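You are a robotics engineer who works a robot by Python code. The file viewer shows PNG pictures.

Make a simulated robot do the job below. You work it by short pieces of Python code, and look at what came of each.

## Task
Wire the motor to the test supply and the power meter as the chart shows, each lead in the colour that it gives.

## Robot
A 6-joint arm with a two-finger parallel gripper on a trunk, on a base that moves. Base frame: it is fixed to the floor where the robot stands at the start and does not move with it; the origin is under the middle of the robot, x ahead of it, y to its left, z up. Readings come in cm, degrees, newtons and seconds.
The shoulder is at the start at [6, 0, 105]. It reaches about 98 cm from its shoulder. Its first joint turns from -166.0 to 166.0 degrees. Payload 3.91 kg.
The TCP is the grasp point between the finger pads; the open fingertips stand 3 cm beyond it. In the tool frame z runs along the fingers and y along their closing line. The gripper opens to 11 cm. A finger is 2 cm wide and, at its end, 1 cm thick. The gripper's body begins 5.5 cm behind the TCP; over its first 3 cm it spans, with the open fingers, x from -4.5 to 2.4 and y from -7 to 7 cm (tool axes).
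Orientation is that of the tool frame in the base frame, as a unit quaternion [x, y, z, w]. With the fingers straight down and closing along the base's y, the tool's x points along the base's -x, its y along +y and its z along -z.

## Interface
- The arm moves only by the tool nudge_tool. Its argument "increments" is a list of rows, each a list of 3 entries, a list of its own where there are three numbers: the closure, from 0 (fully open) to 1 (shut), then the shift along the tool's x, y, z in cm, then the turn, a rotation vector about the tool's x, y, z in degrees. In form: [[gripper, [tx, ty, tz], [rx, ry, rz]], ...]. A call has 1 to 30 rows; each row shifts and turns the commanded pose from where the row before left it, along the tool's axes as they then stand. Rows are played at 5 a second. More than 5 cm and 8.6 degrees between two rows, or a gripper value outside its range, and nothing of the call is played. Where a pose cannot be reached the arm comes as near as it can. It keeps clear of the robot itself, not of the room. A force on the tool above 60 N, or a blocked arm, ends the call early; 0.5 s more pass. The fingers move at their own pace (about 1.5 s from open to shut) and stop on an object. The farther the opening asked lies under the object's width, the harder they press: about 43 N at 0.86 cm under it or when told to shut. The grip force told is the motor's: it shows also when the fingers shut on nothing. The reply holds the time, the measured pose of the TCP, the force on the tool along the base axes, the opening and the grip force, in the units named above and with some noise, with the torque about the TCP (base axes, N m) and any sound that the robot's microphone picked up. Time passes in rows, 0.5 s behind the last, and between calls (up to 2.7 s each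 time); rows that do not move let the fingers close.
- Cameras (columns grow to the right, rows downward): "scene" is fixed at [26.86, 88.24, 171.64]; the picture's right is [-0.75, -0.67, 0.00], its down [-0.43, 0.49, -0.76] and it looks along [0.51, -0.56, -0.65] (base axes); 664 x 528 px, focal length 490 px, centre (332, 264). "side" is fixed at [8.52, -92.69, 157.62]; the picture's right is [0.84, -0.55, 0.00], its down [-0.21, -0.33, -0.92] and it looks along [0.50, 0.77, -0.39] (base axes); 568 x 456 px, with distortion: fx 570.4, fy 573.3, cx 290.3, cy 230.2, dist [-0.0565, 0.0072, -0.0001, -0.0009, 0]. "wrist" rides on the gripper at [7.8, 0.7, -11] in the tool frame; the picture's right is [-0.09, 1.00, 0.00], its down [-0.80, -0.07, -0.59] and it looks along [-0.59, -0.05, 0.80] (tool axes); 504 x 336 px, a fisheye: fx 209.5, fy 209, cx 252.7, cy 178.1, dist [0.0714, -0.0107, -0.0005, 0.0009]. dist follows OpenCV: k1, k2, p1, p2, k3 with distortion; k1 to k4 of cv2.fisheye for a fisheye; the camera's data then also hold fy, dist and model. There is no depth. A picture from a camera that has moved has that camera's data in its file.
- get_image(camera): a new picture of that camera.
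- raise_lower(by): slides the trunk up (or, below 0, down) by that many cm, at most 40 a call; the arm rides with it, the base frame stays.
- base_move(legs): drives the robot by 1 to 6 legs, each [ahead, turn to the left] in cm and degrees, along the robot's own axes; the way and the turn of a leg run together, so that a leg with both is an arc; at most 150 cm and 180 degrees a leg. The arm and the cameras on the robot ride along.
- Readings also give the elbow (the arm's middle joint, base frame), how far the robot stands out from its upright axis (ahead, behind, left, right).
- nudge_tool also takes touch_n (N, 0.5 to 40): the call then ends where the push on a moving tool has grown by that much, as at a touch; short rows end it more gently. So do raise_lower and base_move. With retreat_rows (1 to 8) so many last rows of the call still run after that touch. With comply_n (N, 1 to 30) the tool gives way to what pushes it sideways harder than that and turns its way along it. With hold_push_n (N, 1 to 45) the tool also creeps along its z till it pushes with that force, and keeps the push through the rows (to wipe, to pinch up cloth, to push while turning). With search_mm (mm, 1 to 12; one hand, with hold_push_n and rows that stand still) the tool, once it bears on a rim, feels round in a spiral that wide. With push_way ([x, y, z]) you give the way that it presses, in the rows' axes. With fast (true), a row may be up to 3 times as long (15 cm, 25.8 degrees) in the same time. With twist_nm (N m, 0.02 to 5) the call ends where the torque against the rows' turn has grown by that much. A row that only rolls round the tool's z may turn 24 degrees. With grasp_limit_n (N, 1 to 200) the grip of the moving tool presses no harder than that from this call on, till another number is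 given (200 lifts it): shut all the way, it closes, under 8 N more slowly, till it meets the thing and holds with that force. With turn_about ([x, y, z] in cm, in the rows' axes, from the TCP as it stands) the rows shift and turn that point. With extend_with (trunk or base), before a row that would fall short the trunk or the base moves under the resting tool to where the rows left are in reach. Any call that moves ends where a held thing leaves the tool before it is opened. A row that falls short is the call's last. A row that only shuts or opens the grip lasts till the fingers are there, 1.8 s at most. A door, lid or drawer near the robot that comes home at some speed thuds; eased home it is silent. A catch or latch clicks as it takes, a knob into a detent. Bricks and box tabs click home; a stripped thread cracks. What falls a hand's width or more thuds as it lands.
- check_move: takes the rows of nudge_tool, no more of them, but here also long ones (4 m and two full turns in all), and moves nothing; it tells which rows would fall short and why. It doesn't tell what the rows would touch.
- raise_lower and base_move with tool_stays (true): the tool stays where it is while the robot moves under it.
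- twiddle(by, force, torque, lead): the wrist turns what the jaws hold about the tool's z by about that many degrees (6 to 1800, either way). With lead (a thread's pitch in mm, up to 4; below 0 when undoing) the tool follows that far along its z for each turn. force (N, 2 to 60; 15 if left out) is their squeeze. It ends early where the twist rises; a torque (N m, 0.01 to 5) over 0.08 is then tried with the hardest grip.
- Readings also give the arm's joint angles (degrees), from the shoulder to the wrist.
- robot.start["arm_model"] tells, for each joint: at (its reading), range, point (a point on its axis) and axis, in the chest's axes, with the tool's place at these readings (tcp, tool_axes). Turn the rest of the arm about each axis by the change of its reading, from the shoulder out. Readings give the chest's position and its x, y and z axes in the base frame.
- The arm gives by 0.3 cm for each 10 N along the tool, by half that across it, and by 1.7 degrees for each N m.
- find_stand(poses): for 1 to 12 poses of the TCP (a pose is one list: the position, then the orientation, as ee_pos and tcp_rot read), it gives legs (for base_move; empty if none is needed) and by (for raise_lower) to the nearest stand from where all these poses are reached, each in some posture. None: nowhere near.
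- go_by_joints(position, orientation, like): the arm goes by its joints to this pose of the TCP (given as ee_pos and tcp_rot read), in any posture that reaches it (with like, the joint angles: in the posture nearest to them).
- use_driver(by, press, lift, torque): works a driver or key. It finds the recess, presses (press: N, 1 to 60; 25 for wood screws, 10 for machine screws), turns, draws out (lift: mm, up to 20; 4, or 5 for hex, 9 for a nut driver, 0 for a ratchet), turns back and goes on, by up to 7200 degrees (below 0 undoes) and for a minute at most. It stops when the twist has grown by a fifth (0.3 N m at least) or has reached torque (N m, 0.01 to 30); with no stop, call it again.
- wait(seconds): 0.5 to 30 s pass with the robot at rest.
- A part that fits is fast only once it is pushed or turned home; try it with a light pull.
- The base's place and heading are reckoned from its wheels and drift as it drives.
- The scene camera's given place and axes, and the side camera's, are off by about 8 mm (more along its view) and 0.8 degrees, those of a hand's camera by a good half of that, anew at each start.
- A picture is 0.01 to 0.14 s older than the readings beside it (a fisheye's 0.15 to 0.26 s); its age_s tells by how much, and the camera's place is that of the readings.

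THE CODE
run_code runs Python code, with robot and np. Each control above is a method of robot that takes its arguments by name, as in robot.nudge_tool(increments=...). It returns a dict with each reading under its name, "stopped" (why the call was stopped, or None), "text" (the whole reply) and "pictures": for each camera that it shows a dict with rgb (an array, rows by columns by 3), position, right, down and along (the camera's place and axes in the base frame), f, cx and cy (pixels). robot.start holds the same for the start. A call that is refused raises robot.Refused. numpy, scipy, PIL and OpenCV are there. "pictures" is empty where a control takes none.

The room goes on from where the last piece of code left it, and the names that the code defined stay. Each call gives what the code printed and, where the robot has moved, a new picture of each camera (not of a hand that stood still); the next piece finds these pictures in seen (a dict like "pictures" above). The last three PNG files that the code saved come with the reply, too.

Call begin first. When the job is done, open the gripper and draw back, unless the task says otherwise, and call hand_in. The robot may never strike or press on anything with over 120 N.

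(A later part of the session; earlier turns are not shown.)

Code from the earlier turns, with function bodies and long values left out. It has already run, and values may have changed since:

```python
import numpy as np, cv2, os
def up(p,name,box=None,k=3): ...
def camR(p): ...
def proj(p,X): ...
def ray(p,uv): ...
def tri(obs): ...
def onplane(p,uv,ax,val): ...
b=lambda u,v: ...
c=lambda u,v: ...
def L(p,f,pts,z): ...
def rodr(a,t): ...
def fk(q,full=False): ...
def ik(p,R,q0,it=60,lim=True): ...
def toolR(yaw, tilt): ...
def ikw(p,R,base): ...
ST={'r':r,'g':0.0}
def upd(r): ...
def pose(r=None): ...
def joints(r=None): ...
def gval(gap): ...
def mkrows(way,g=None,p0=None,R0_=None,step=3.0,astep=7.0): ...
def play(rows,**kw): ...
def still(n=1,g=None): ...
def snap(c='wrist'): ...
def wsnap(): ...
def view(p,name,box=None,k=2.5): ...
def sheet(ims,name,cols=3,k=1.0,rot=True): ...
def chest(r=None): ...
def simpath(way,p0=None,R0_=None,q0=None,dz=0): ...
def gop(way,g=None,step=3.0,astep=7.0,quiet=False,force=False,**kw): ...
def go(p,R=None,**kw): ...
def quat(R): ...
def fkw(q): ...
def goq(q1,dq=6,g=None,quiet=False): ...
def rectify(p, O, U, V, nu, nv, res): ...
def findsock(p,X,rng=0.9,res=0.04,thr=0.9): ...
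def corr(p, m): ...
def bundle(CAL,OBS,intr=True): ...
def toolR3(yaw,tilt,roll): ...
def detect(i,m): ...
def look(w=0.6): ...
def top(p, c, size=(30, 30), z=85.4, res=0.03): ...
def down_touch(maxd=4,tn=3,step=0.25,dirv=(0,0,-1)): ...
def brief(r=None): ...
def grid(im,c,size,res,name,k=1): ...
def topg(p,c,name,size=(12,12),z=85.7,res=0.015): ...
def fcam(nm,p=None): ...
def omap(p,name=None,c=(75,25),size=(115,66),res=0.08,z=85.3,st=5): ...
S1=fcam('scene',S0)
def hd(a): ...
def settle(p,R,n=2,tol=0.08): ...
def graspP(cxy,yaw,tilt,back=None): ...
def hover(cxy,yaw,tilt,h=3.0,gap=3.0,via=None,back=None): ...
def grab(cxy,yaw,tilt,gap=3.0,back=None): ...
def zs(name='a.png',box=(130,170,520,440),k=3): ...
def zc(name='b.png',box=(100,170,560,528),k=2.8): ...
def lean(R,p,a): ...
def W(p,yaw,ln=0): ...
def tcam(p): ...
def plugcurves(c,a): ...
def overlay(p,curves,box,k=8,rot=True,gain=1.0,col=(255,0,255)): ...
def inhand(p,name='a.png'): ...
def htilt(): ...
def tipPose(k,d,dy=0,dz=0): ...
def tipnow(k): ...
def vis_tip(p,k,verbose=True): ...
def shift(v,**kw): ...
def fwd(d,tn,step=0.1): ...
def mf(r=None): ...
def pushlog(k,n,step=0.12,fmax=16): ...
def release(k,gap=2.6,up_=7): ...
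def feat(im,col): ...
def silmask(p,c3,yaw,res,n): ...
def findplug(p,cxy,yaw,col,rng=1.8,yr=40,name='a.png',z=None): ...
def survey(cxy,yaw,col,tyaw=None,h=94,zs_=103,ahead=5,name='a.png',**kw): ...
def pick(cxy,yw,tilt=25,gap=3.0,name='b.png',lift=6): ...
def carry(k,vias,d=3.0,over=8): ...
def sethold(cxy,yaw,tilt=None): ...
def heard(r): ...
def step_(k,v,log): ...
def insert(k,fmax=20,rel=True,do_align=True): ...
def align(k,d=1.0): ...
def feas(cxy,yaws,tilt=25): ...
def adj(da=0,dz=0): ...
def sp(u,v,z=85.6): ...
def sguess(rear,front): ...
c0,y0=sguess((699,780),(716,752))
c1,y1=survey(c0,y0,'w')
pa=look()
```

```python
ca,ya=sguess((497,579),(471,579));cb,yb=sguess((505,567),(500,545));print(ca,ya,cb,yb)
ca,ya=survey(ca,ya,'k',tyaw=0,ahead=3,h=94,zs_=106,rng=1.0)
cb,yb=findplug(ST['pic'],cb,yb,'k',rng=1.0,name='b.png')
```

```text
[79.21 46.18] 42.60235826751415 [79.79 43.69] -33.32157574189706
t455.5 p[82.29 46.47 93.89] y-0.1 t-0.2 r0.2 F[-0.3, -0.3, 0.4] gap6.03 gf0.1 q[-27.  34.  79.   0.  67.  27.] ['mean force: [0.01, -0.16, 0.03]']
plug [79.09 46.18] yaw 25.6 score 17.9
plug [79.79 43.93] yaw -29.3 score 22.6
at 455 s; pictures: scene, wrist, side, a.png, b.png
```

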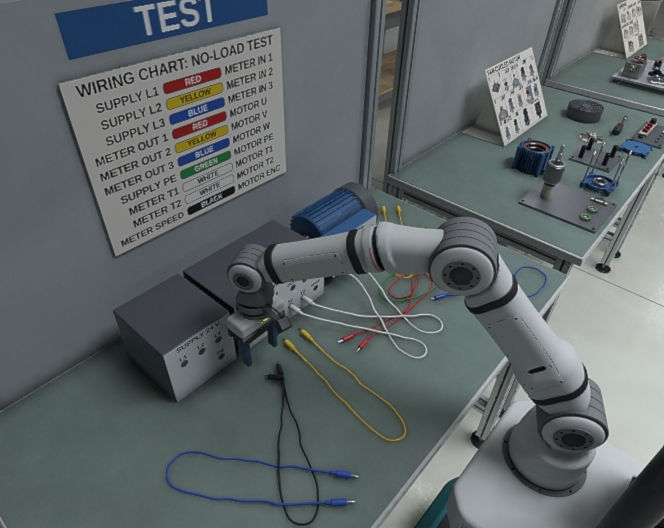

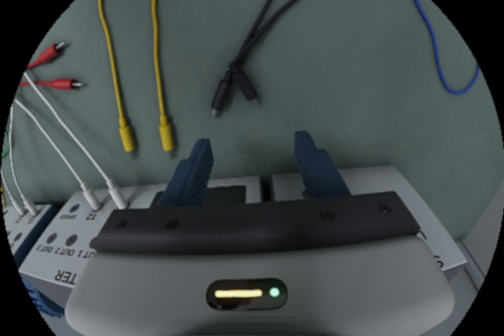

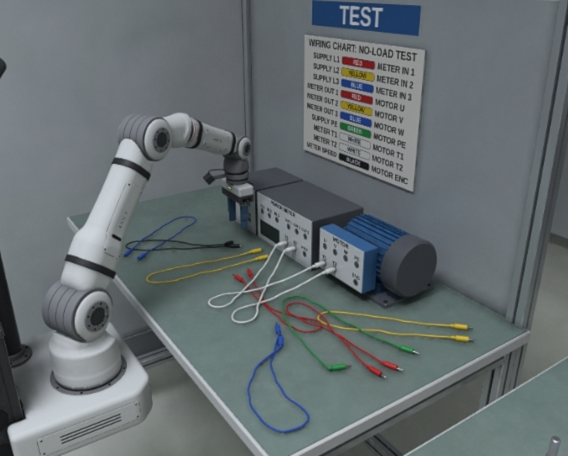

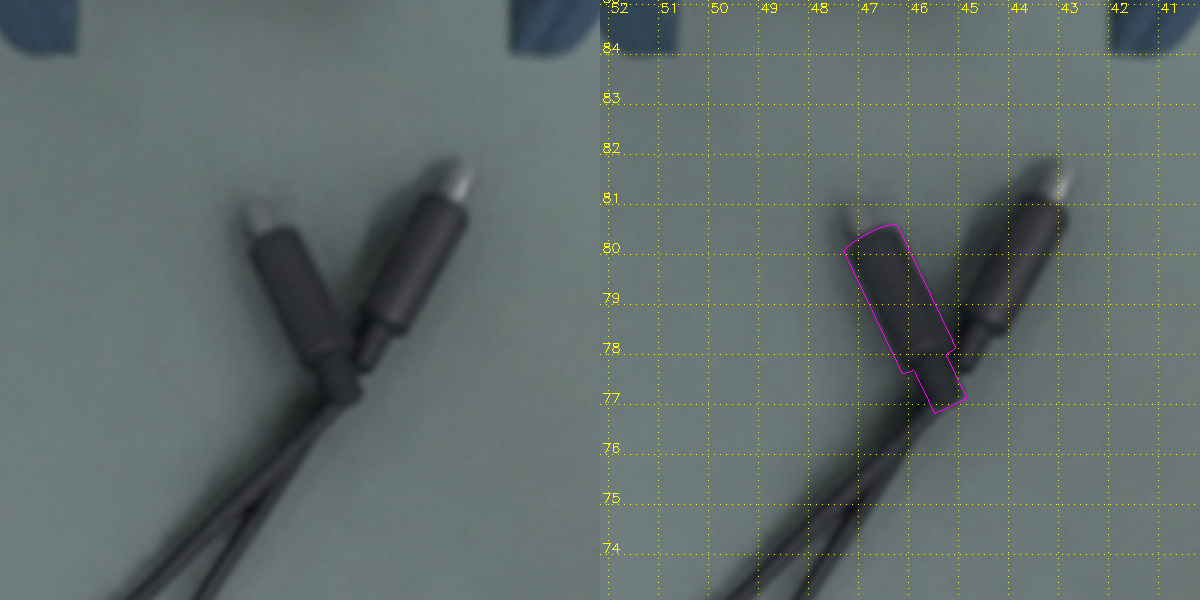

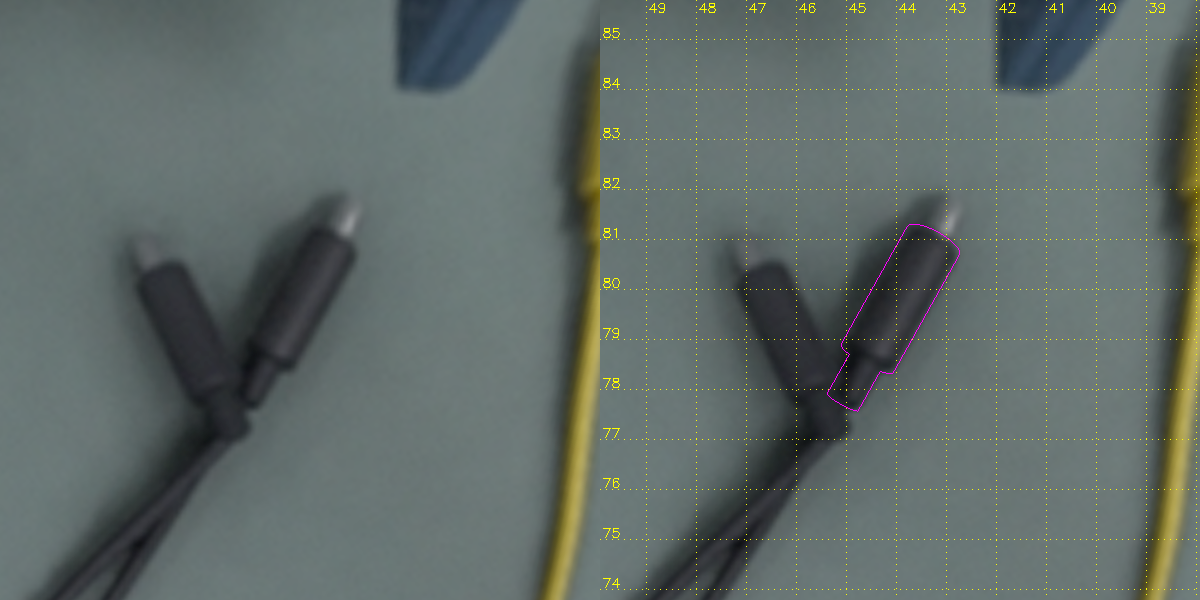

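```python
cf=ca+hd(ya)[:2]*1.55
hover(cf,ya,0,h=2.5,gap=2.0,via=94)
grab(cf,ya,0,gap=2.0)
p,_=pose()
gop([(p+[0,0,2],None),(p+[-1,8,2],toolR(0,0)),(p+[-1,8,0.3],toolR(0,0))],step=0.8,astep=3)
play(still(3,gval(2.5))); go(p+[-1,8,6],None,quiet=True)
ca,ya=survey((77.3,54.8),0,'k',tyaw=0,ahead=4,h=94,zs_=94,rng=1.5)
cb,yb=findplug(ST['pic'],cb,yb,'k',rng=1.0,name='b.png')
```

```text
t458.8 p[80.42 46.95 90.69] y25.7 t-0.0 r0.4 F[-0.1, -0.1, 1.2] gap2.03 gf0.1 q[-28.  33.  85.   0.  62.   3.] 
t463.1 p[80.69 47.12 88.04] y25.7 t0.1 r-0.1 F[-0.1, 0.7, 0.3] gap2.03 gf0.1 q[-28.  35.  86.  -0.  58.   3.] ["stopped in row 7: the force on the tool changed by as much as was asked; the commanded pose now lies on the row's line, as far along as the tool got"]
above table 0.04
t464.0 p[80.69 47.14 88.04] y25.7 t0.1 r-0.1 F[-0.5, 0.6, 0.7] gap1.02 gf42.9 q[-28.  35.  86.  -0.  58.   3.] ['mean force: [-0.41, 0.59, 0.7]']
t467.8 p[79.32 55.03 88.19] y-0.2 t0.0 r-0.1 F[0.2, 0.4, -0.2] gap1.02 gf42.6 q[-35.  40.  78.  -0.  62.  36.] 
t472.3 p[81.42 54.74 93.94] y-0.2 t0.1 r-0.1 F[-0.4, 0.0, 1.0] gap6.04 gf0.0 q[-34.  39.  70.  -0.  71.  35.] ['mean force: [-0.15, 0.02, 0.3]']
plug [78.38 55.12] yaw -13.0 score 7.3
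plug [79.71 44.01] yaw -29.3 score 21.9
at 472 s; pictures: scene, wrist, side, a.png, b.png
```

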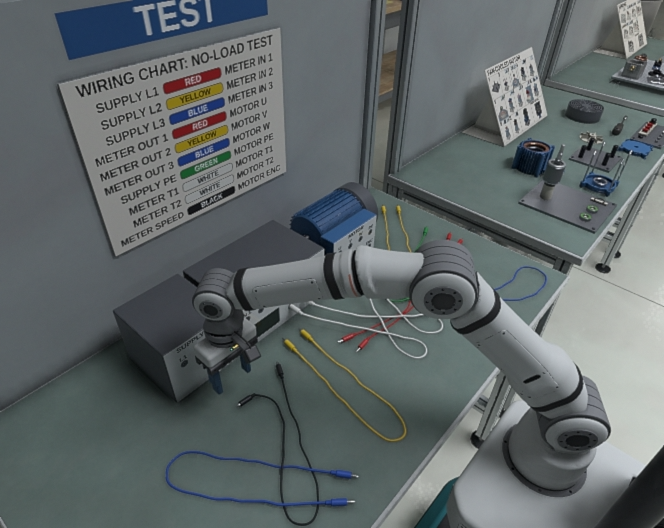

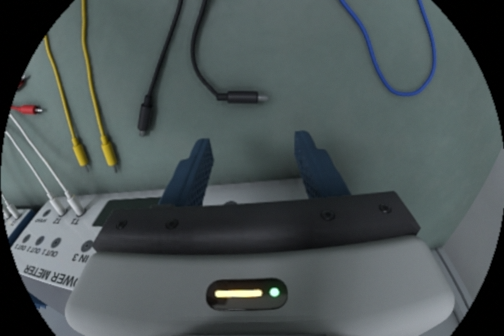

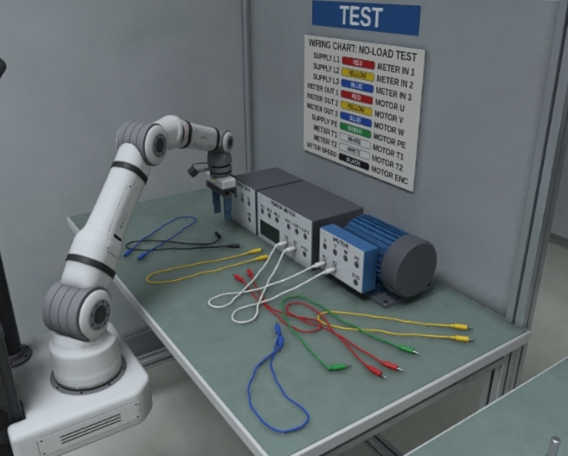

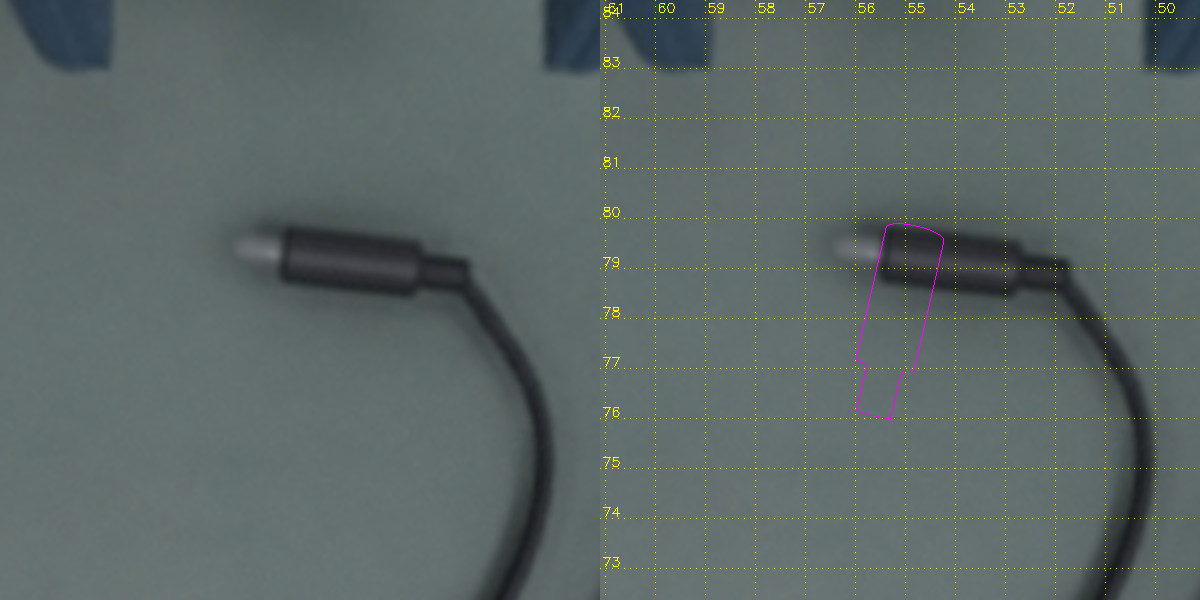

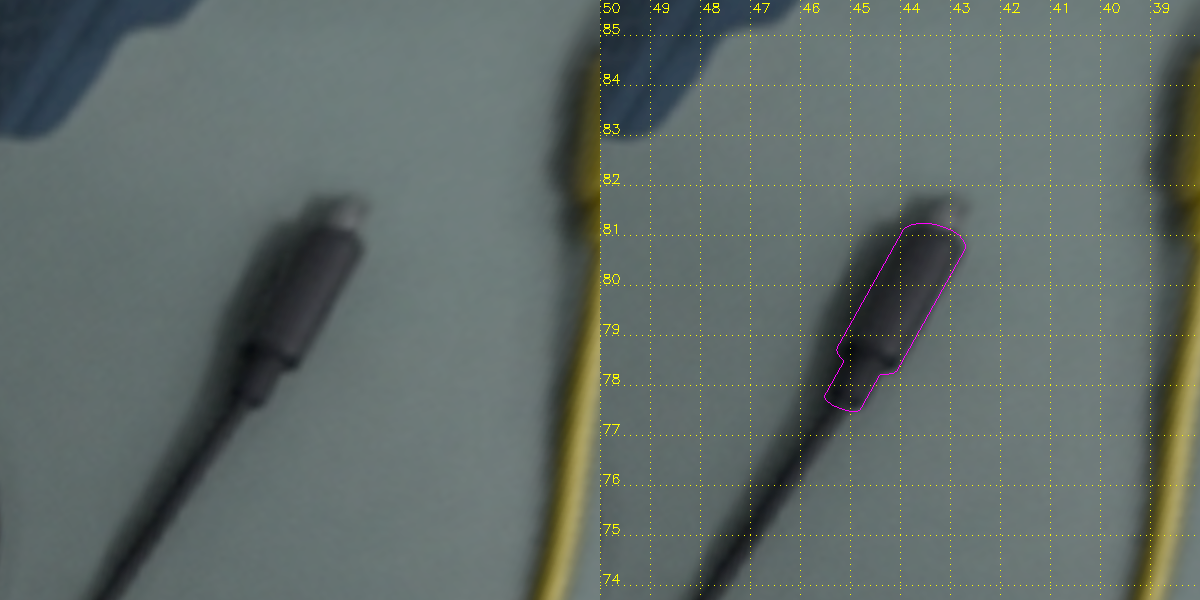

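```python
RB=0.55;LB=2.75;LP=0.9
ca,ya=findplug(ST['pic'],(79.15,54.1),83,'k',rng=0.6,yr=10,name=None)
pick(ca,ya,lift=5)
gop([([72,52,106],toolR(60,20)),([62,50,124],toolR(30,20))],step=1.2,astep=4)
zc('a.png'); zs('c.png',(60,60,400,340),3)
```

```text
plug [79.15 54.1 ] yaw 83.0 score 29.4
t480.5 p[79.   52.74 88.08] y82.9 t25.0 r0.1 F[-0.7, 0.9, 0.1] gap3.05 gf0.0 q[-27.  32.  96.  31.  42. -77.] ["stopped in row 8: the force on the tool changed by as much as was asked; the commanded pose now lies on the row's line, as far along as the tool got"]
above table -0.04
t481.6 p[79.03 52.73 88.08] y82.9 t25.0 r0.1 F[-0.4, -0.5, 0.7] gap0.99 gf43.3 q[-27.  32.  96.  31.  42. -77.] ['mean force: [0.28, 0.08, 0.88]']
held centre [-0.16  0.    2.91] along 1.37 tilt 25.0
t483.8 p[79.06 52.68 93.01] y82.9 t25.0 r0.0 F[0.8, 0.4, -0.4] gap0.99 gf43.0 q[-27.  28.  93.  28.  48. -73.] ['mean force: [0.11, -0.01, -0.21]']
t491.0 p[ 62.    49.9  124.19] y30.0 t19.9 r0.0 F[0.4, 0.0, -0.2] gap0.99 gf43.6 q[-45.  -1.  82.  -5.  79.  15.]
at 491 s; pictures: scene, wrist, side, b.png, a.png, c.png
```

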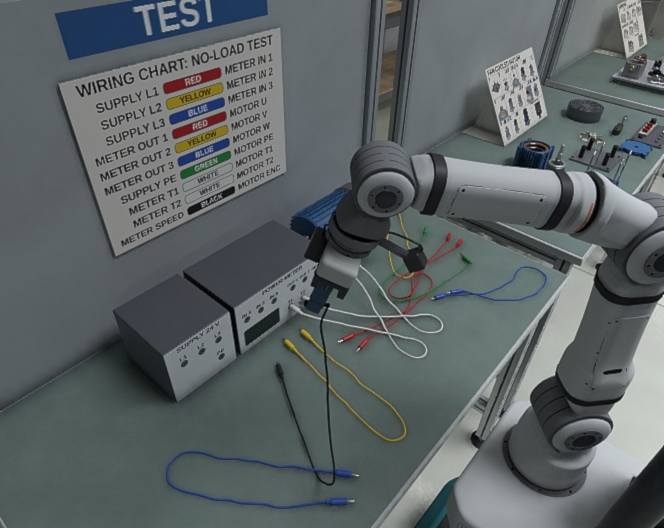

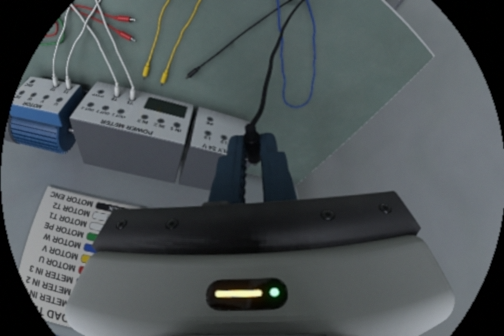

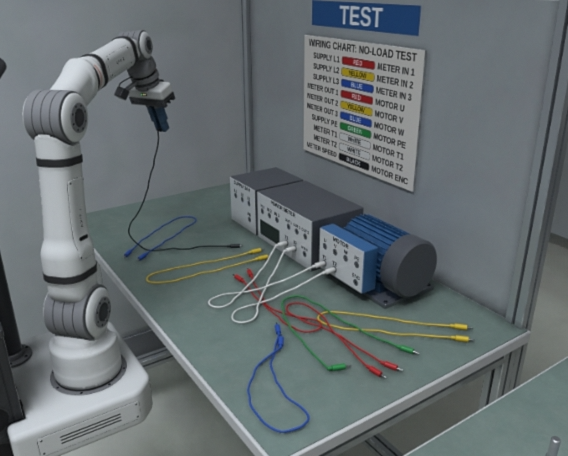

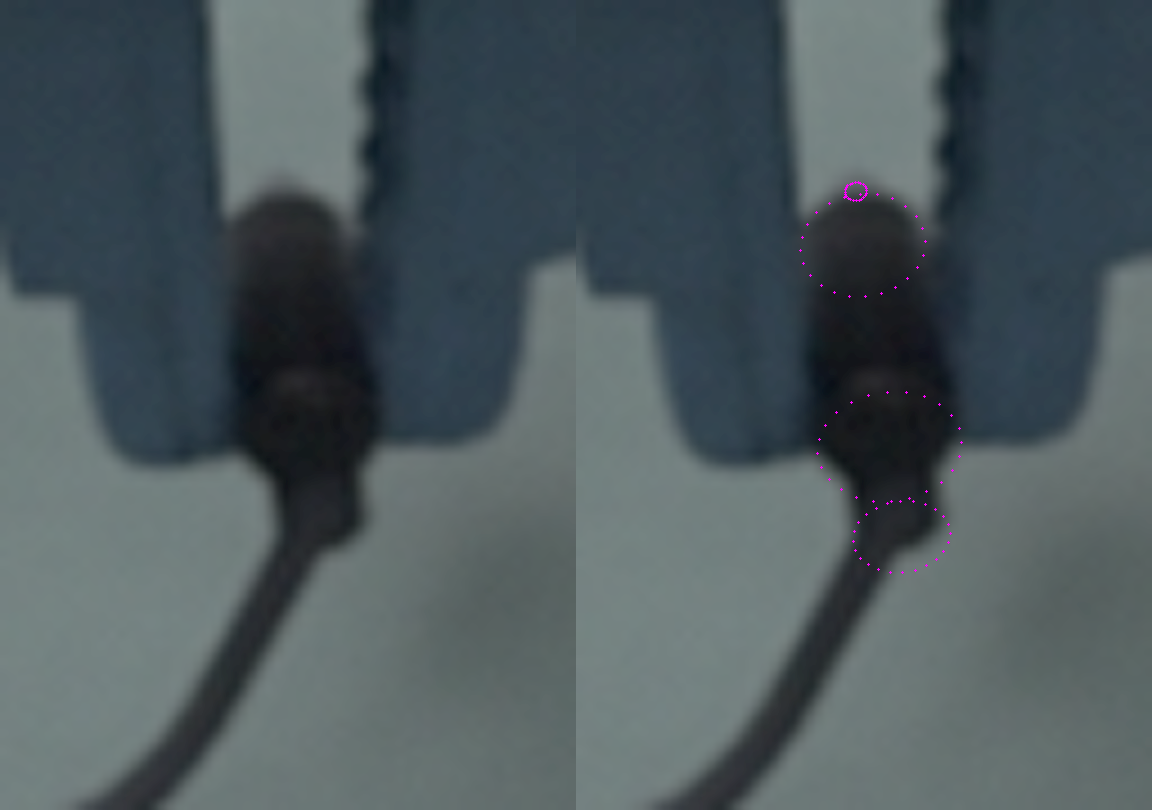

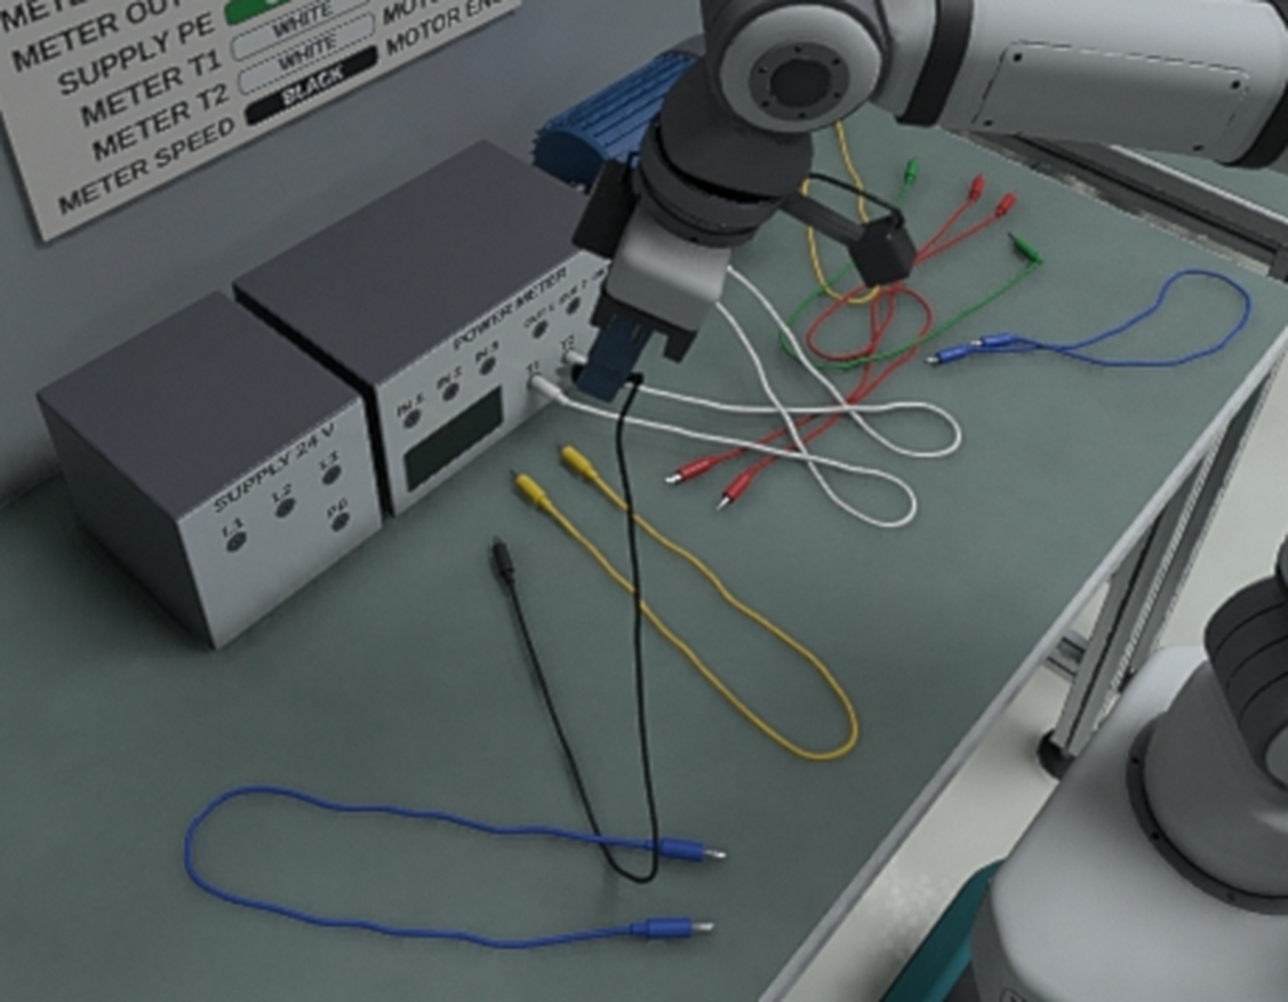

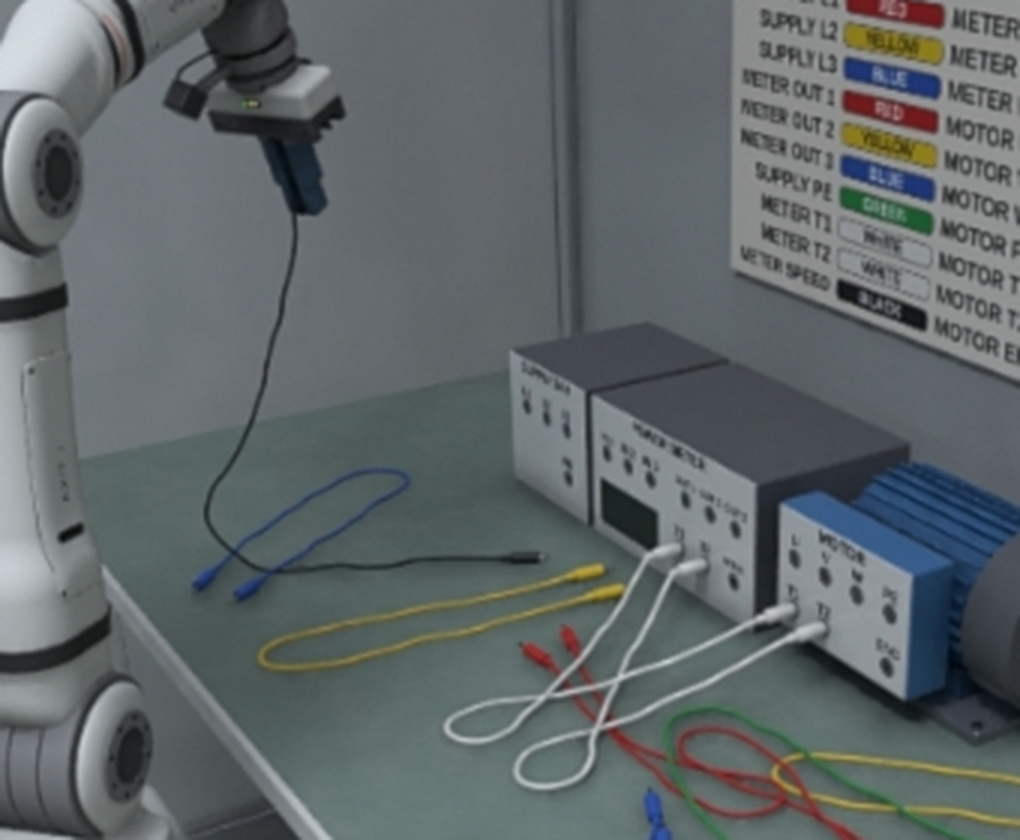

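```python
gop([([56,42,130],toolR(20,25)),([58,30,134],toolR(0,25))],step=1.0,astep=4)
zc('a.png'); zs('c.png',(60,60,400,340),3)
```

```text
t496.5 p[ 58.06  30.24 134.01] y-0.2 t25.1 r0.0 F[0.4, 0.1, -1.4] gap0.99 gf43.2 q[-28. -17.  82. -12.  93.  26.]
at 497 s; pictures: scene, wrist, side, a.png, c.png
```

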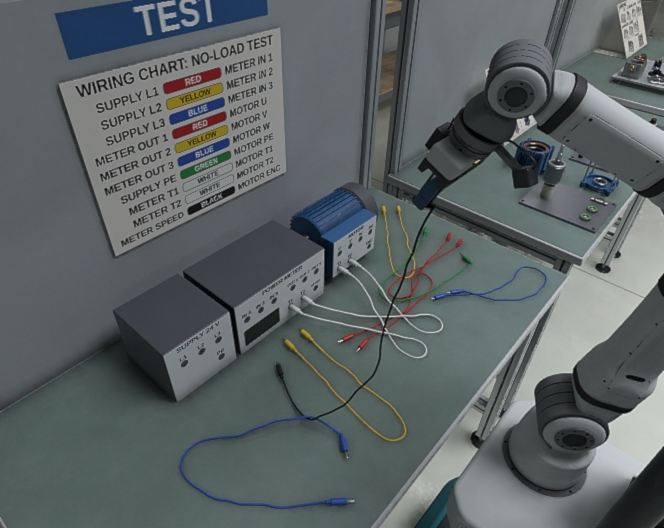

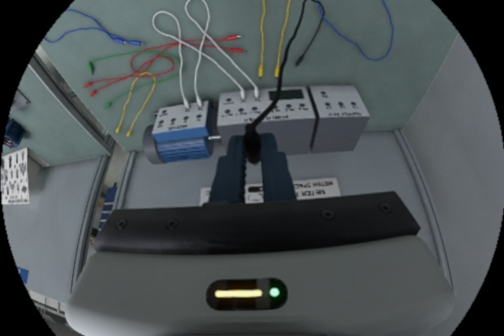

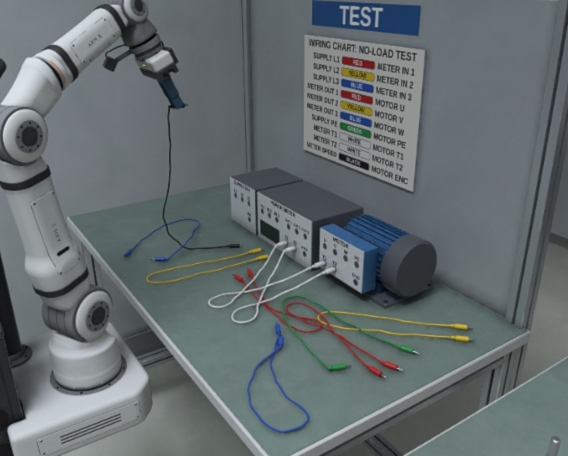

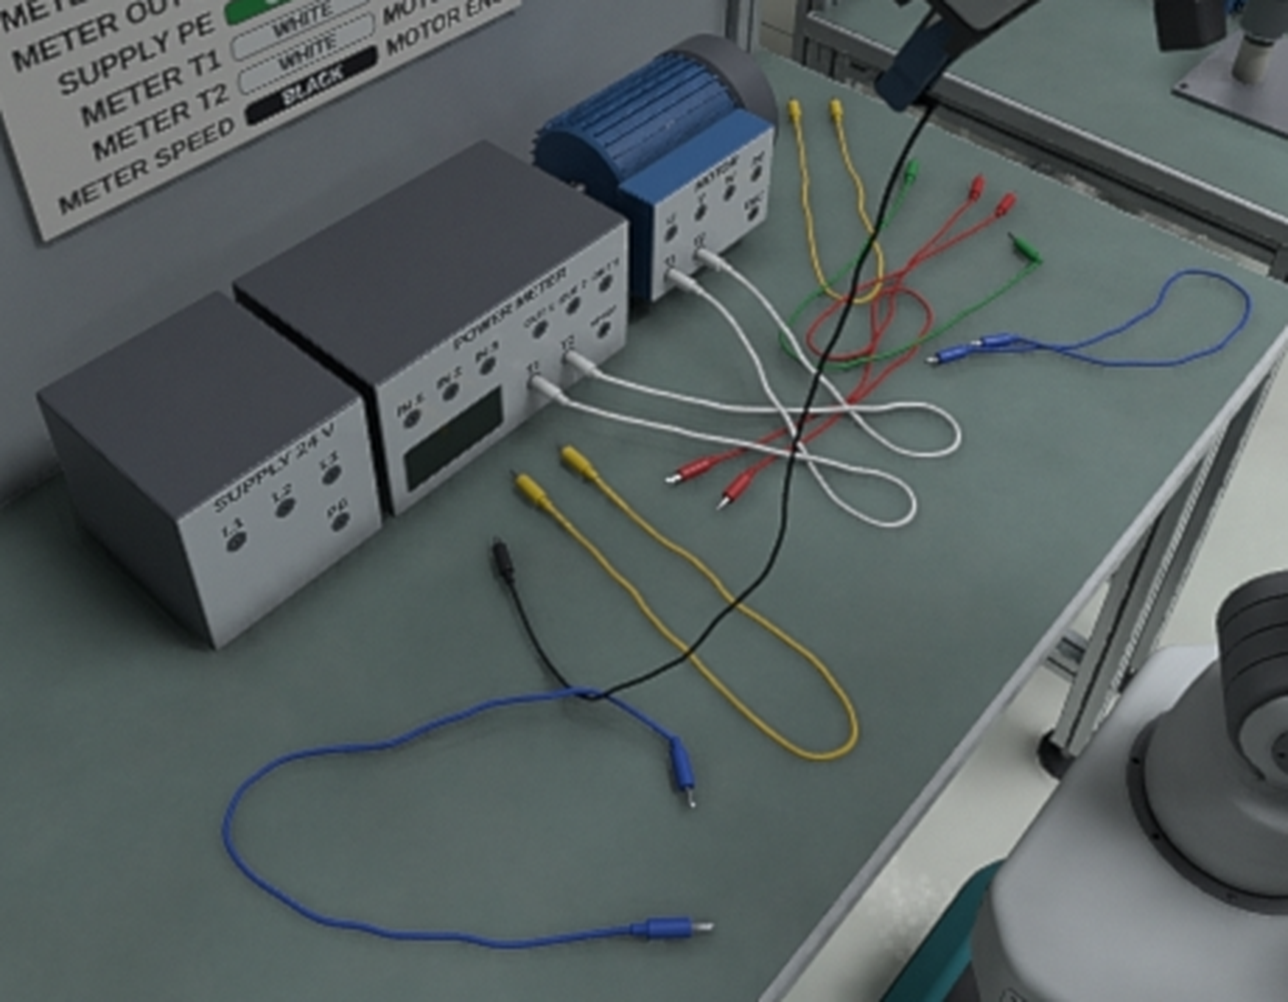

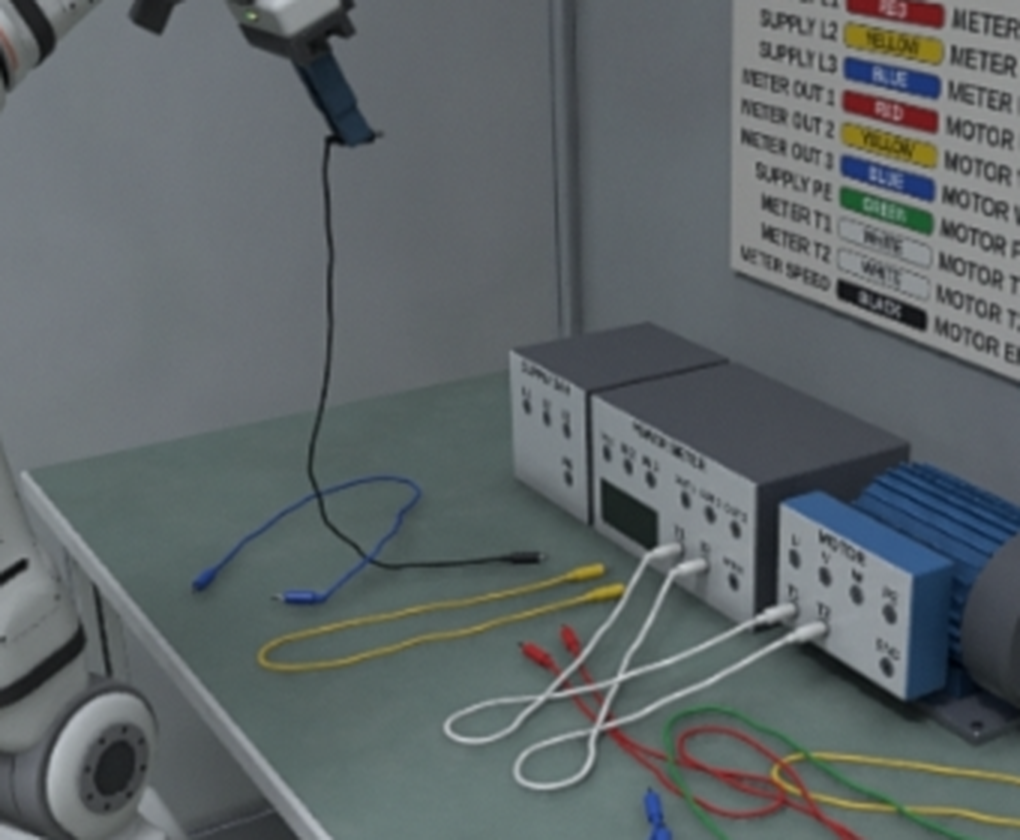

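```python
upd(robot.raise_lower(by=12,touch_n=6)); brief(); zc('a.png')
gop([([62,32,157],toolR(0,35))],step=0.7,astep=4); upd(robot.wait(seconds=1.5))
zc('b.png'); zs('c.png',(60,0,400,340),3)
```

```text
t504.8 p[ 58.05  30.29 145.9 ] y-0.1 t25.1 r0.1 F[-0.1, -0.5, -0.3] gap0.99 gf42.9 q[-29. -16.  82. -12.  93.  26.] 
t508.9 p[ 62.06  31.97 157.01] y0.3 t34.8 r-0.2 F[0.0, 0.3, -0.3] gap0.99 gf43.3 q[-31.  -4.  52. -18. 101.  23.]
at 513 s; pictures: scene, wrist, side, a.png, b.png, c.png
```

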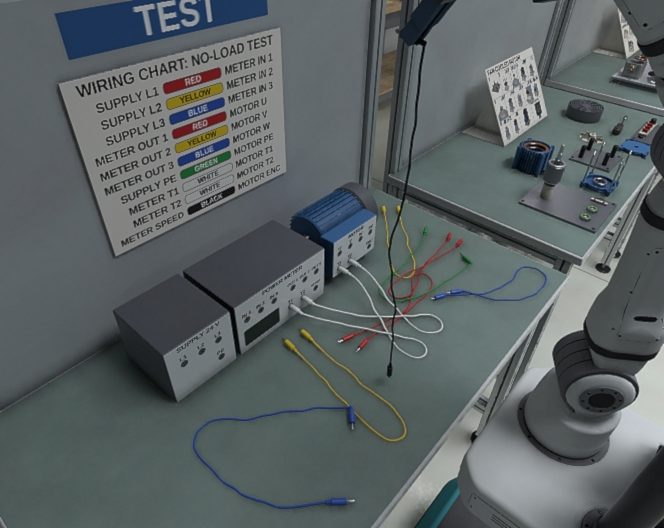

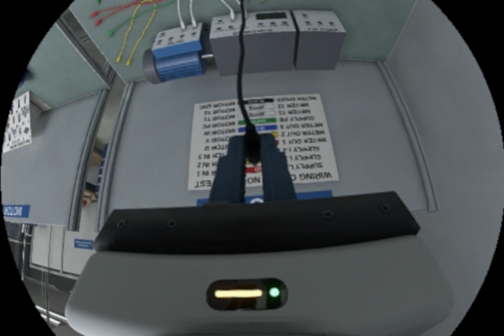

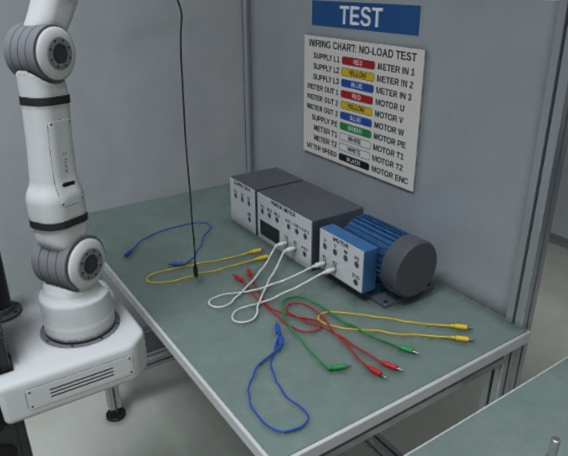

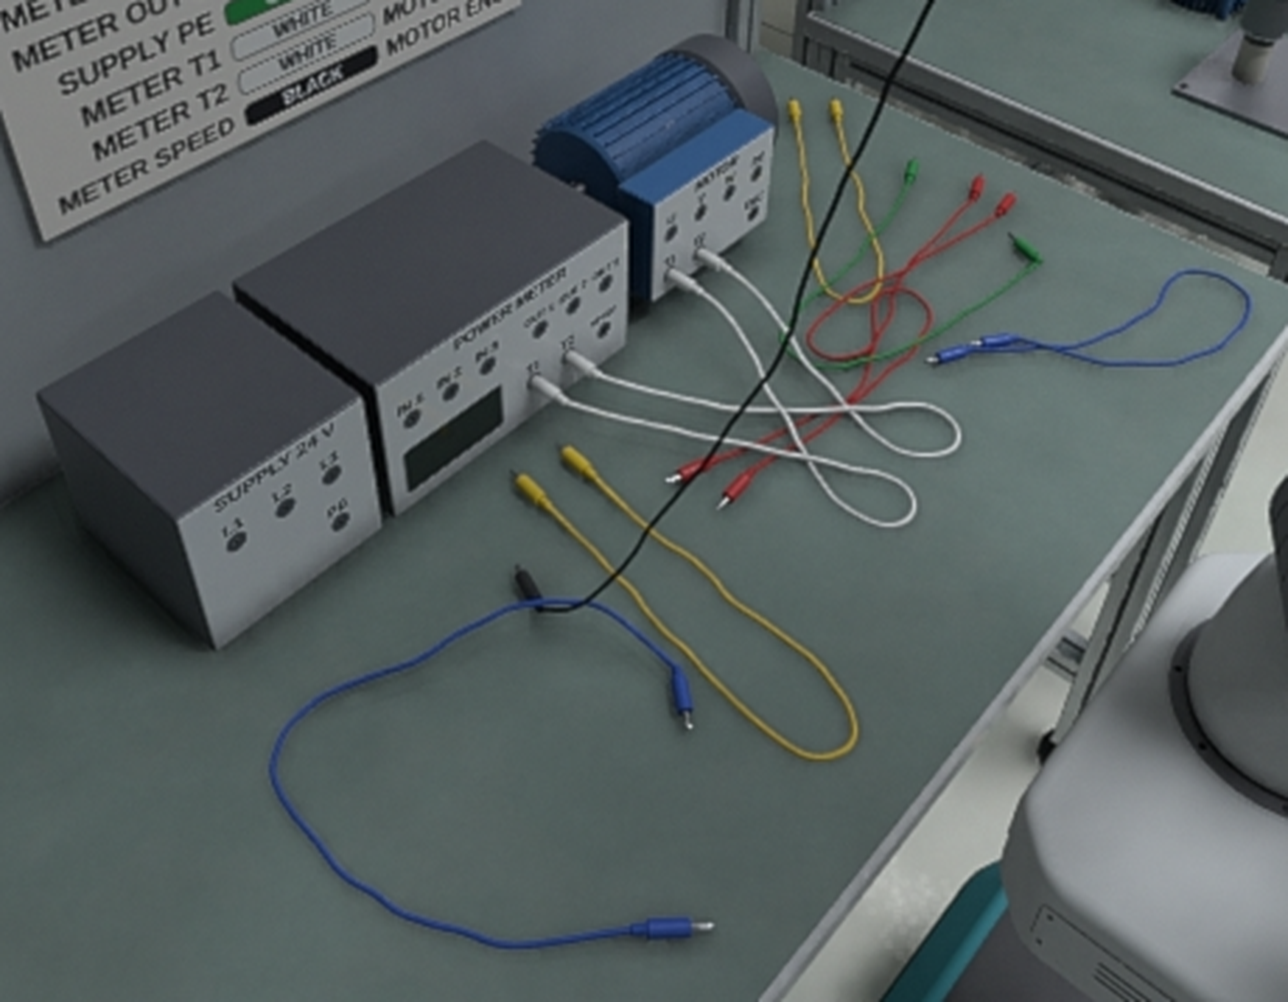

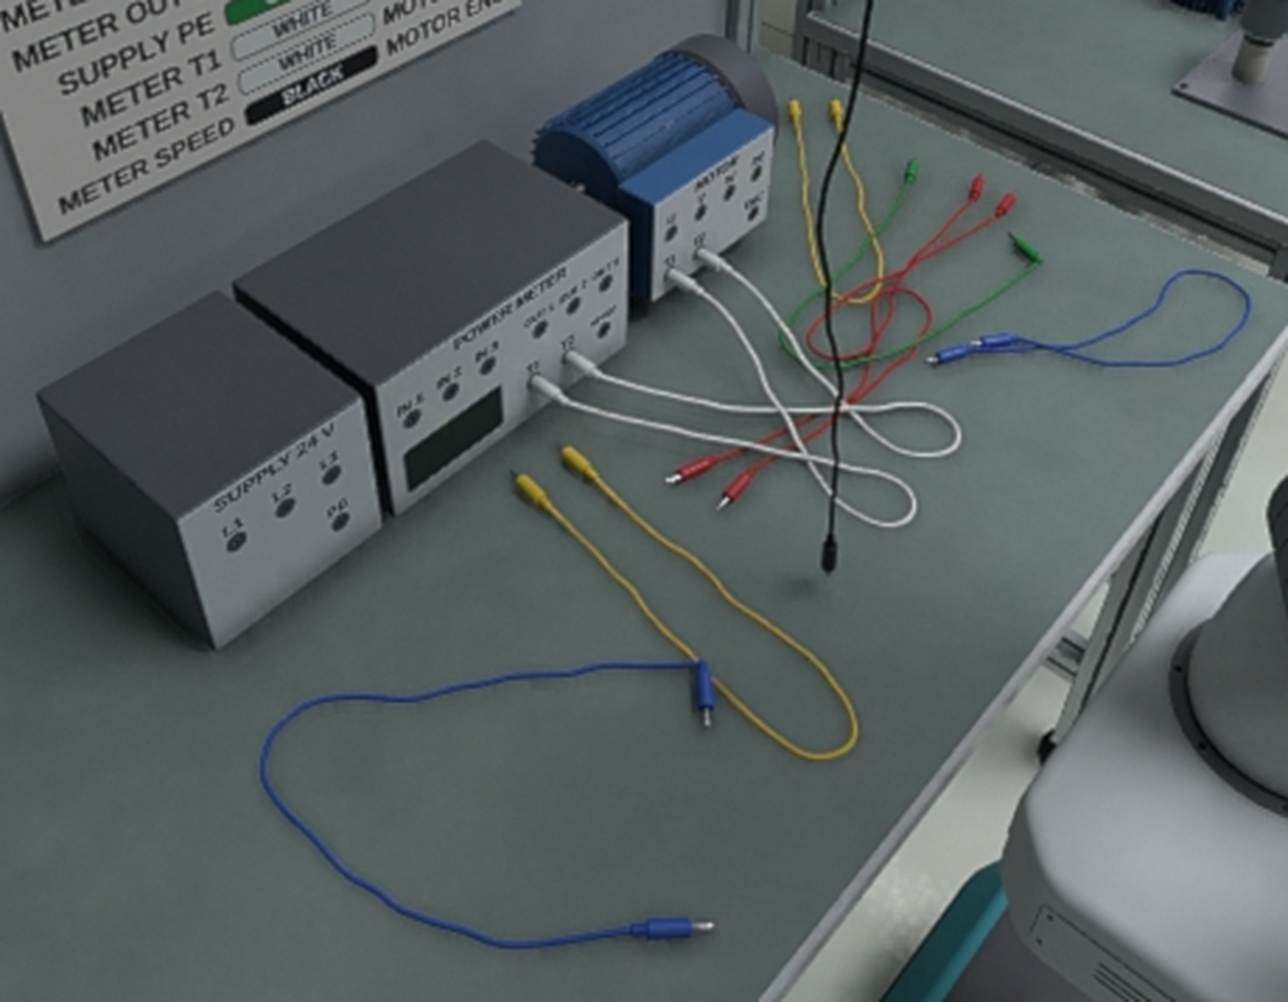

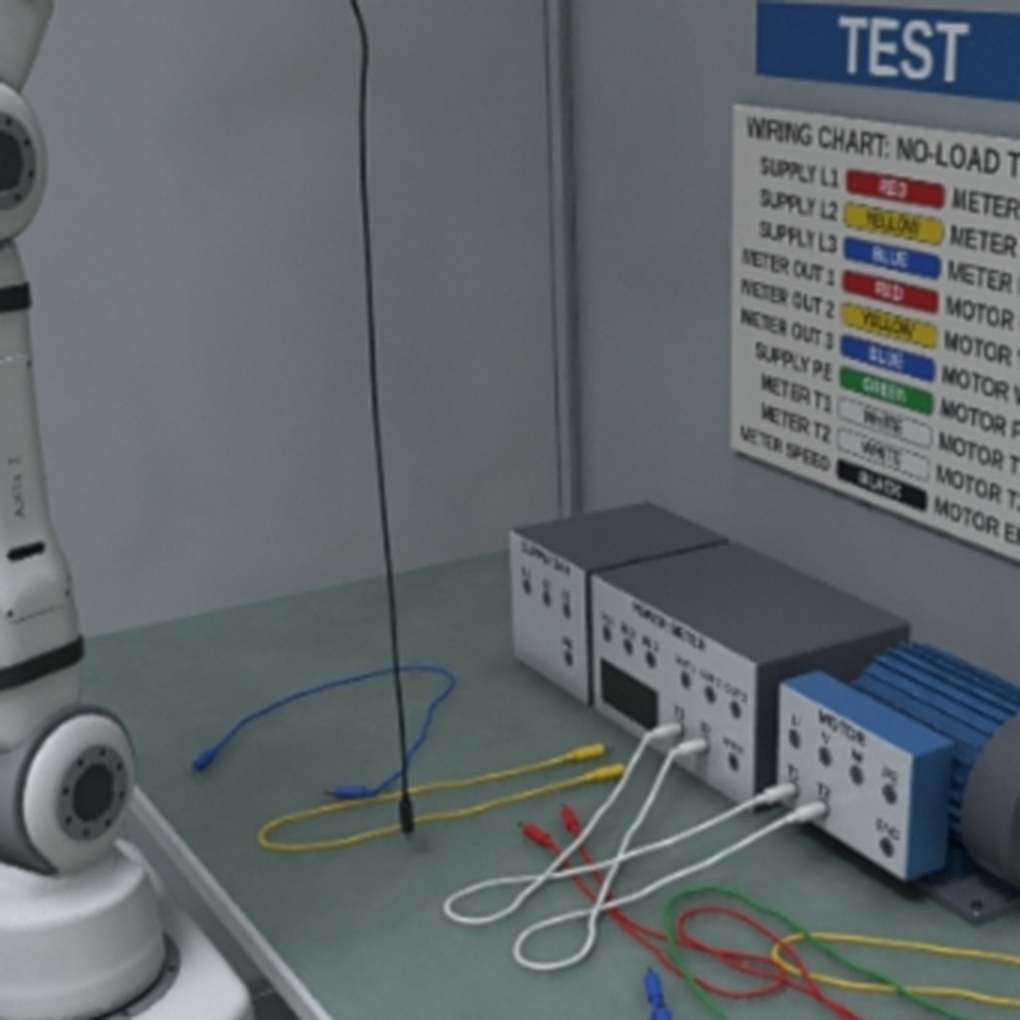

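```python
gop([([65,30,156],toolR(0,35))],step=0.6,astep=4,quiet=True); upd(robot.wait(seconds=2))
gop([([63,27,152],toolR(0,32)),([57,19,142],toolR(0,25)),([57,11,133],toolR(0,15)),([67,7,122],toolR(0,15))],step=1.0,astep=4)
upd(robot.raise_lower(by=-12,tool_stays=True)); brief(); print(ST['r']['chest position'])
carry('ENC',[([76,4,110],toolR(0,22))])
zc('a.png'); pa=look(); inhand(pa,'b.png')
```

```text
t530.5 p[ 67.25   6.9  121.9 ] y0.1 t15.3 r-0.1 F[-0.4, 0.7, 0.5] gap0.99 gf43.2 q[ 19.  -8. 110.   5.  63. -21.] 
t533.1 p[ 67.12   6.97 121.98] y0.1 t15.3 r-0.1 F[0.2, -0.2, 0.7] gap0.99 gf43.2 q[ 19.  -7.  92.   5.  81. -19.] 
[22.25, 18.4, 94.39]
t539.1 p[82.78  0.64 92.8 ] y0.2 t24.7 r-0.0 F[-0.1, -0.8, 0.3] gap0.99 gf42.7 q[ 22.  20. 107.  17.  31. -34.] ['mean force: [0.24, -0.06, -0.05]']
at 540 s; pictures: scene, wrist, side, a.png, b.png
```

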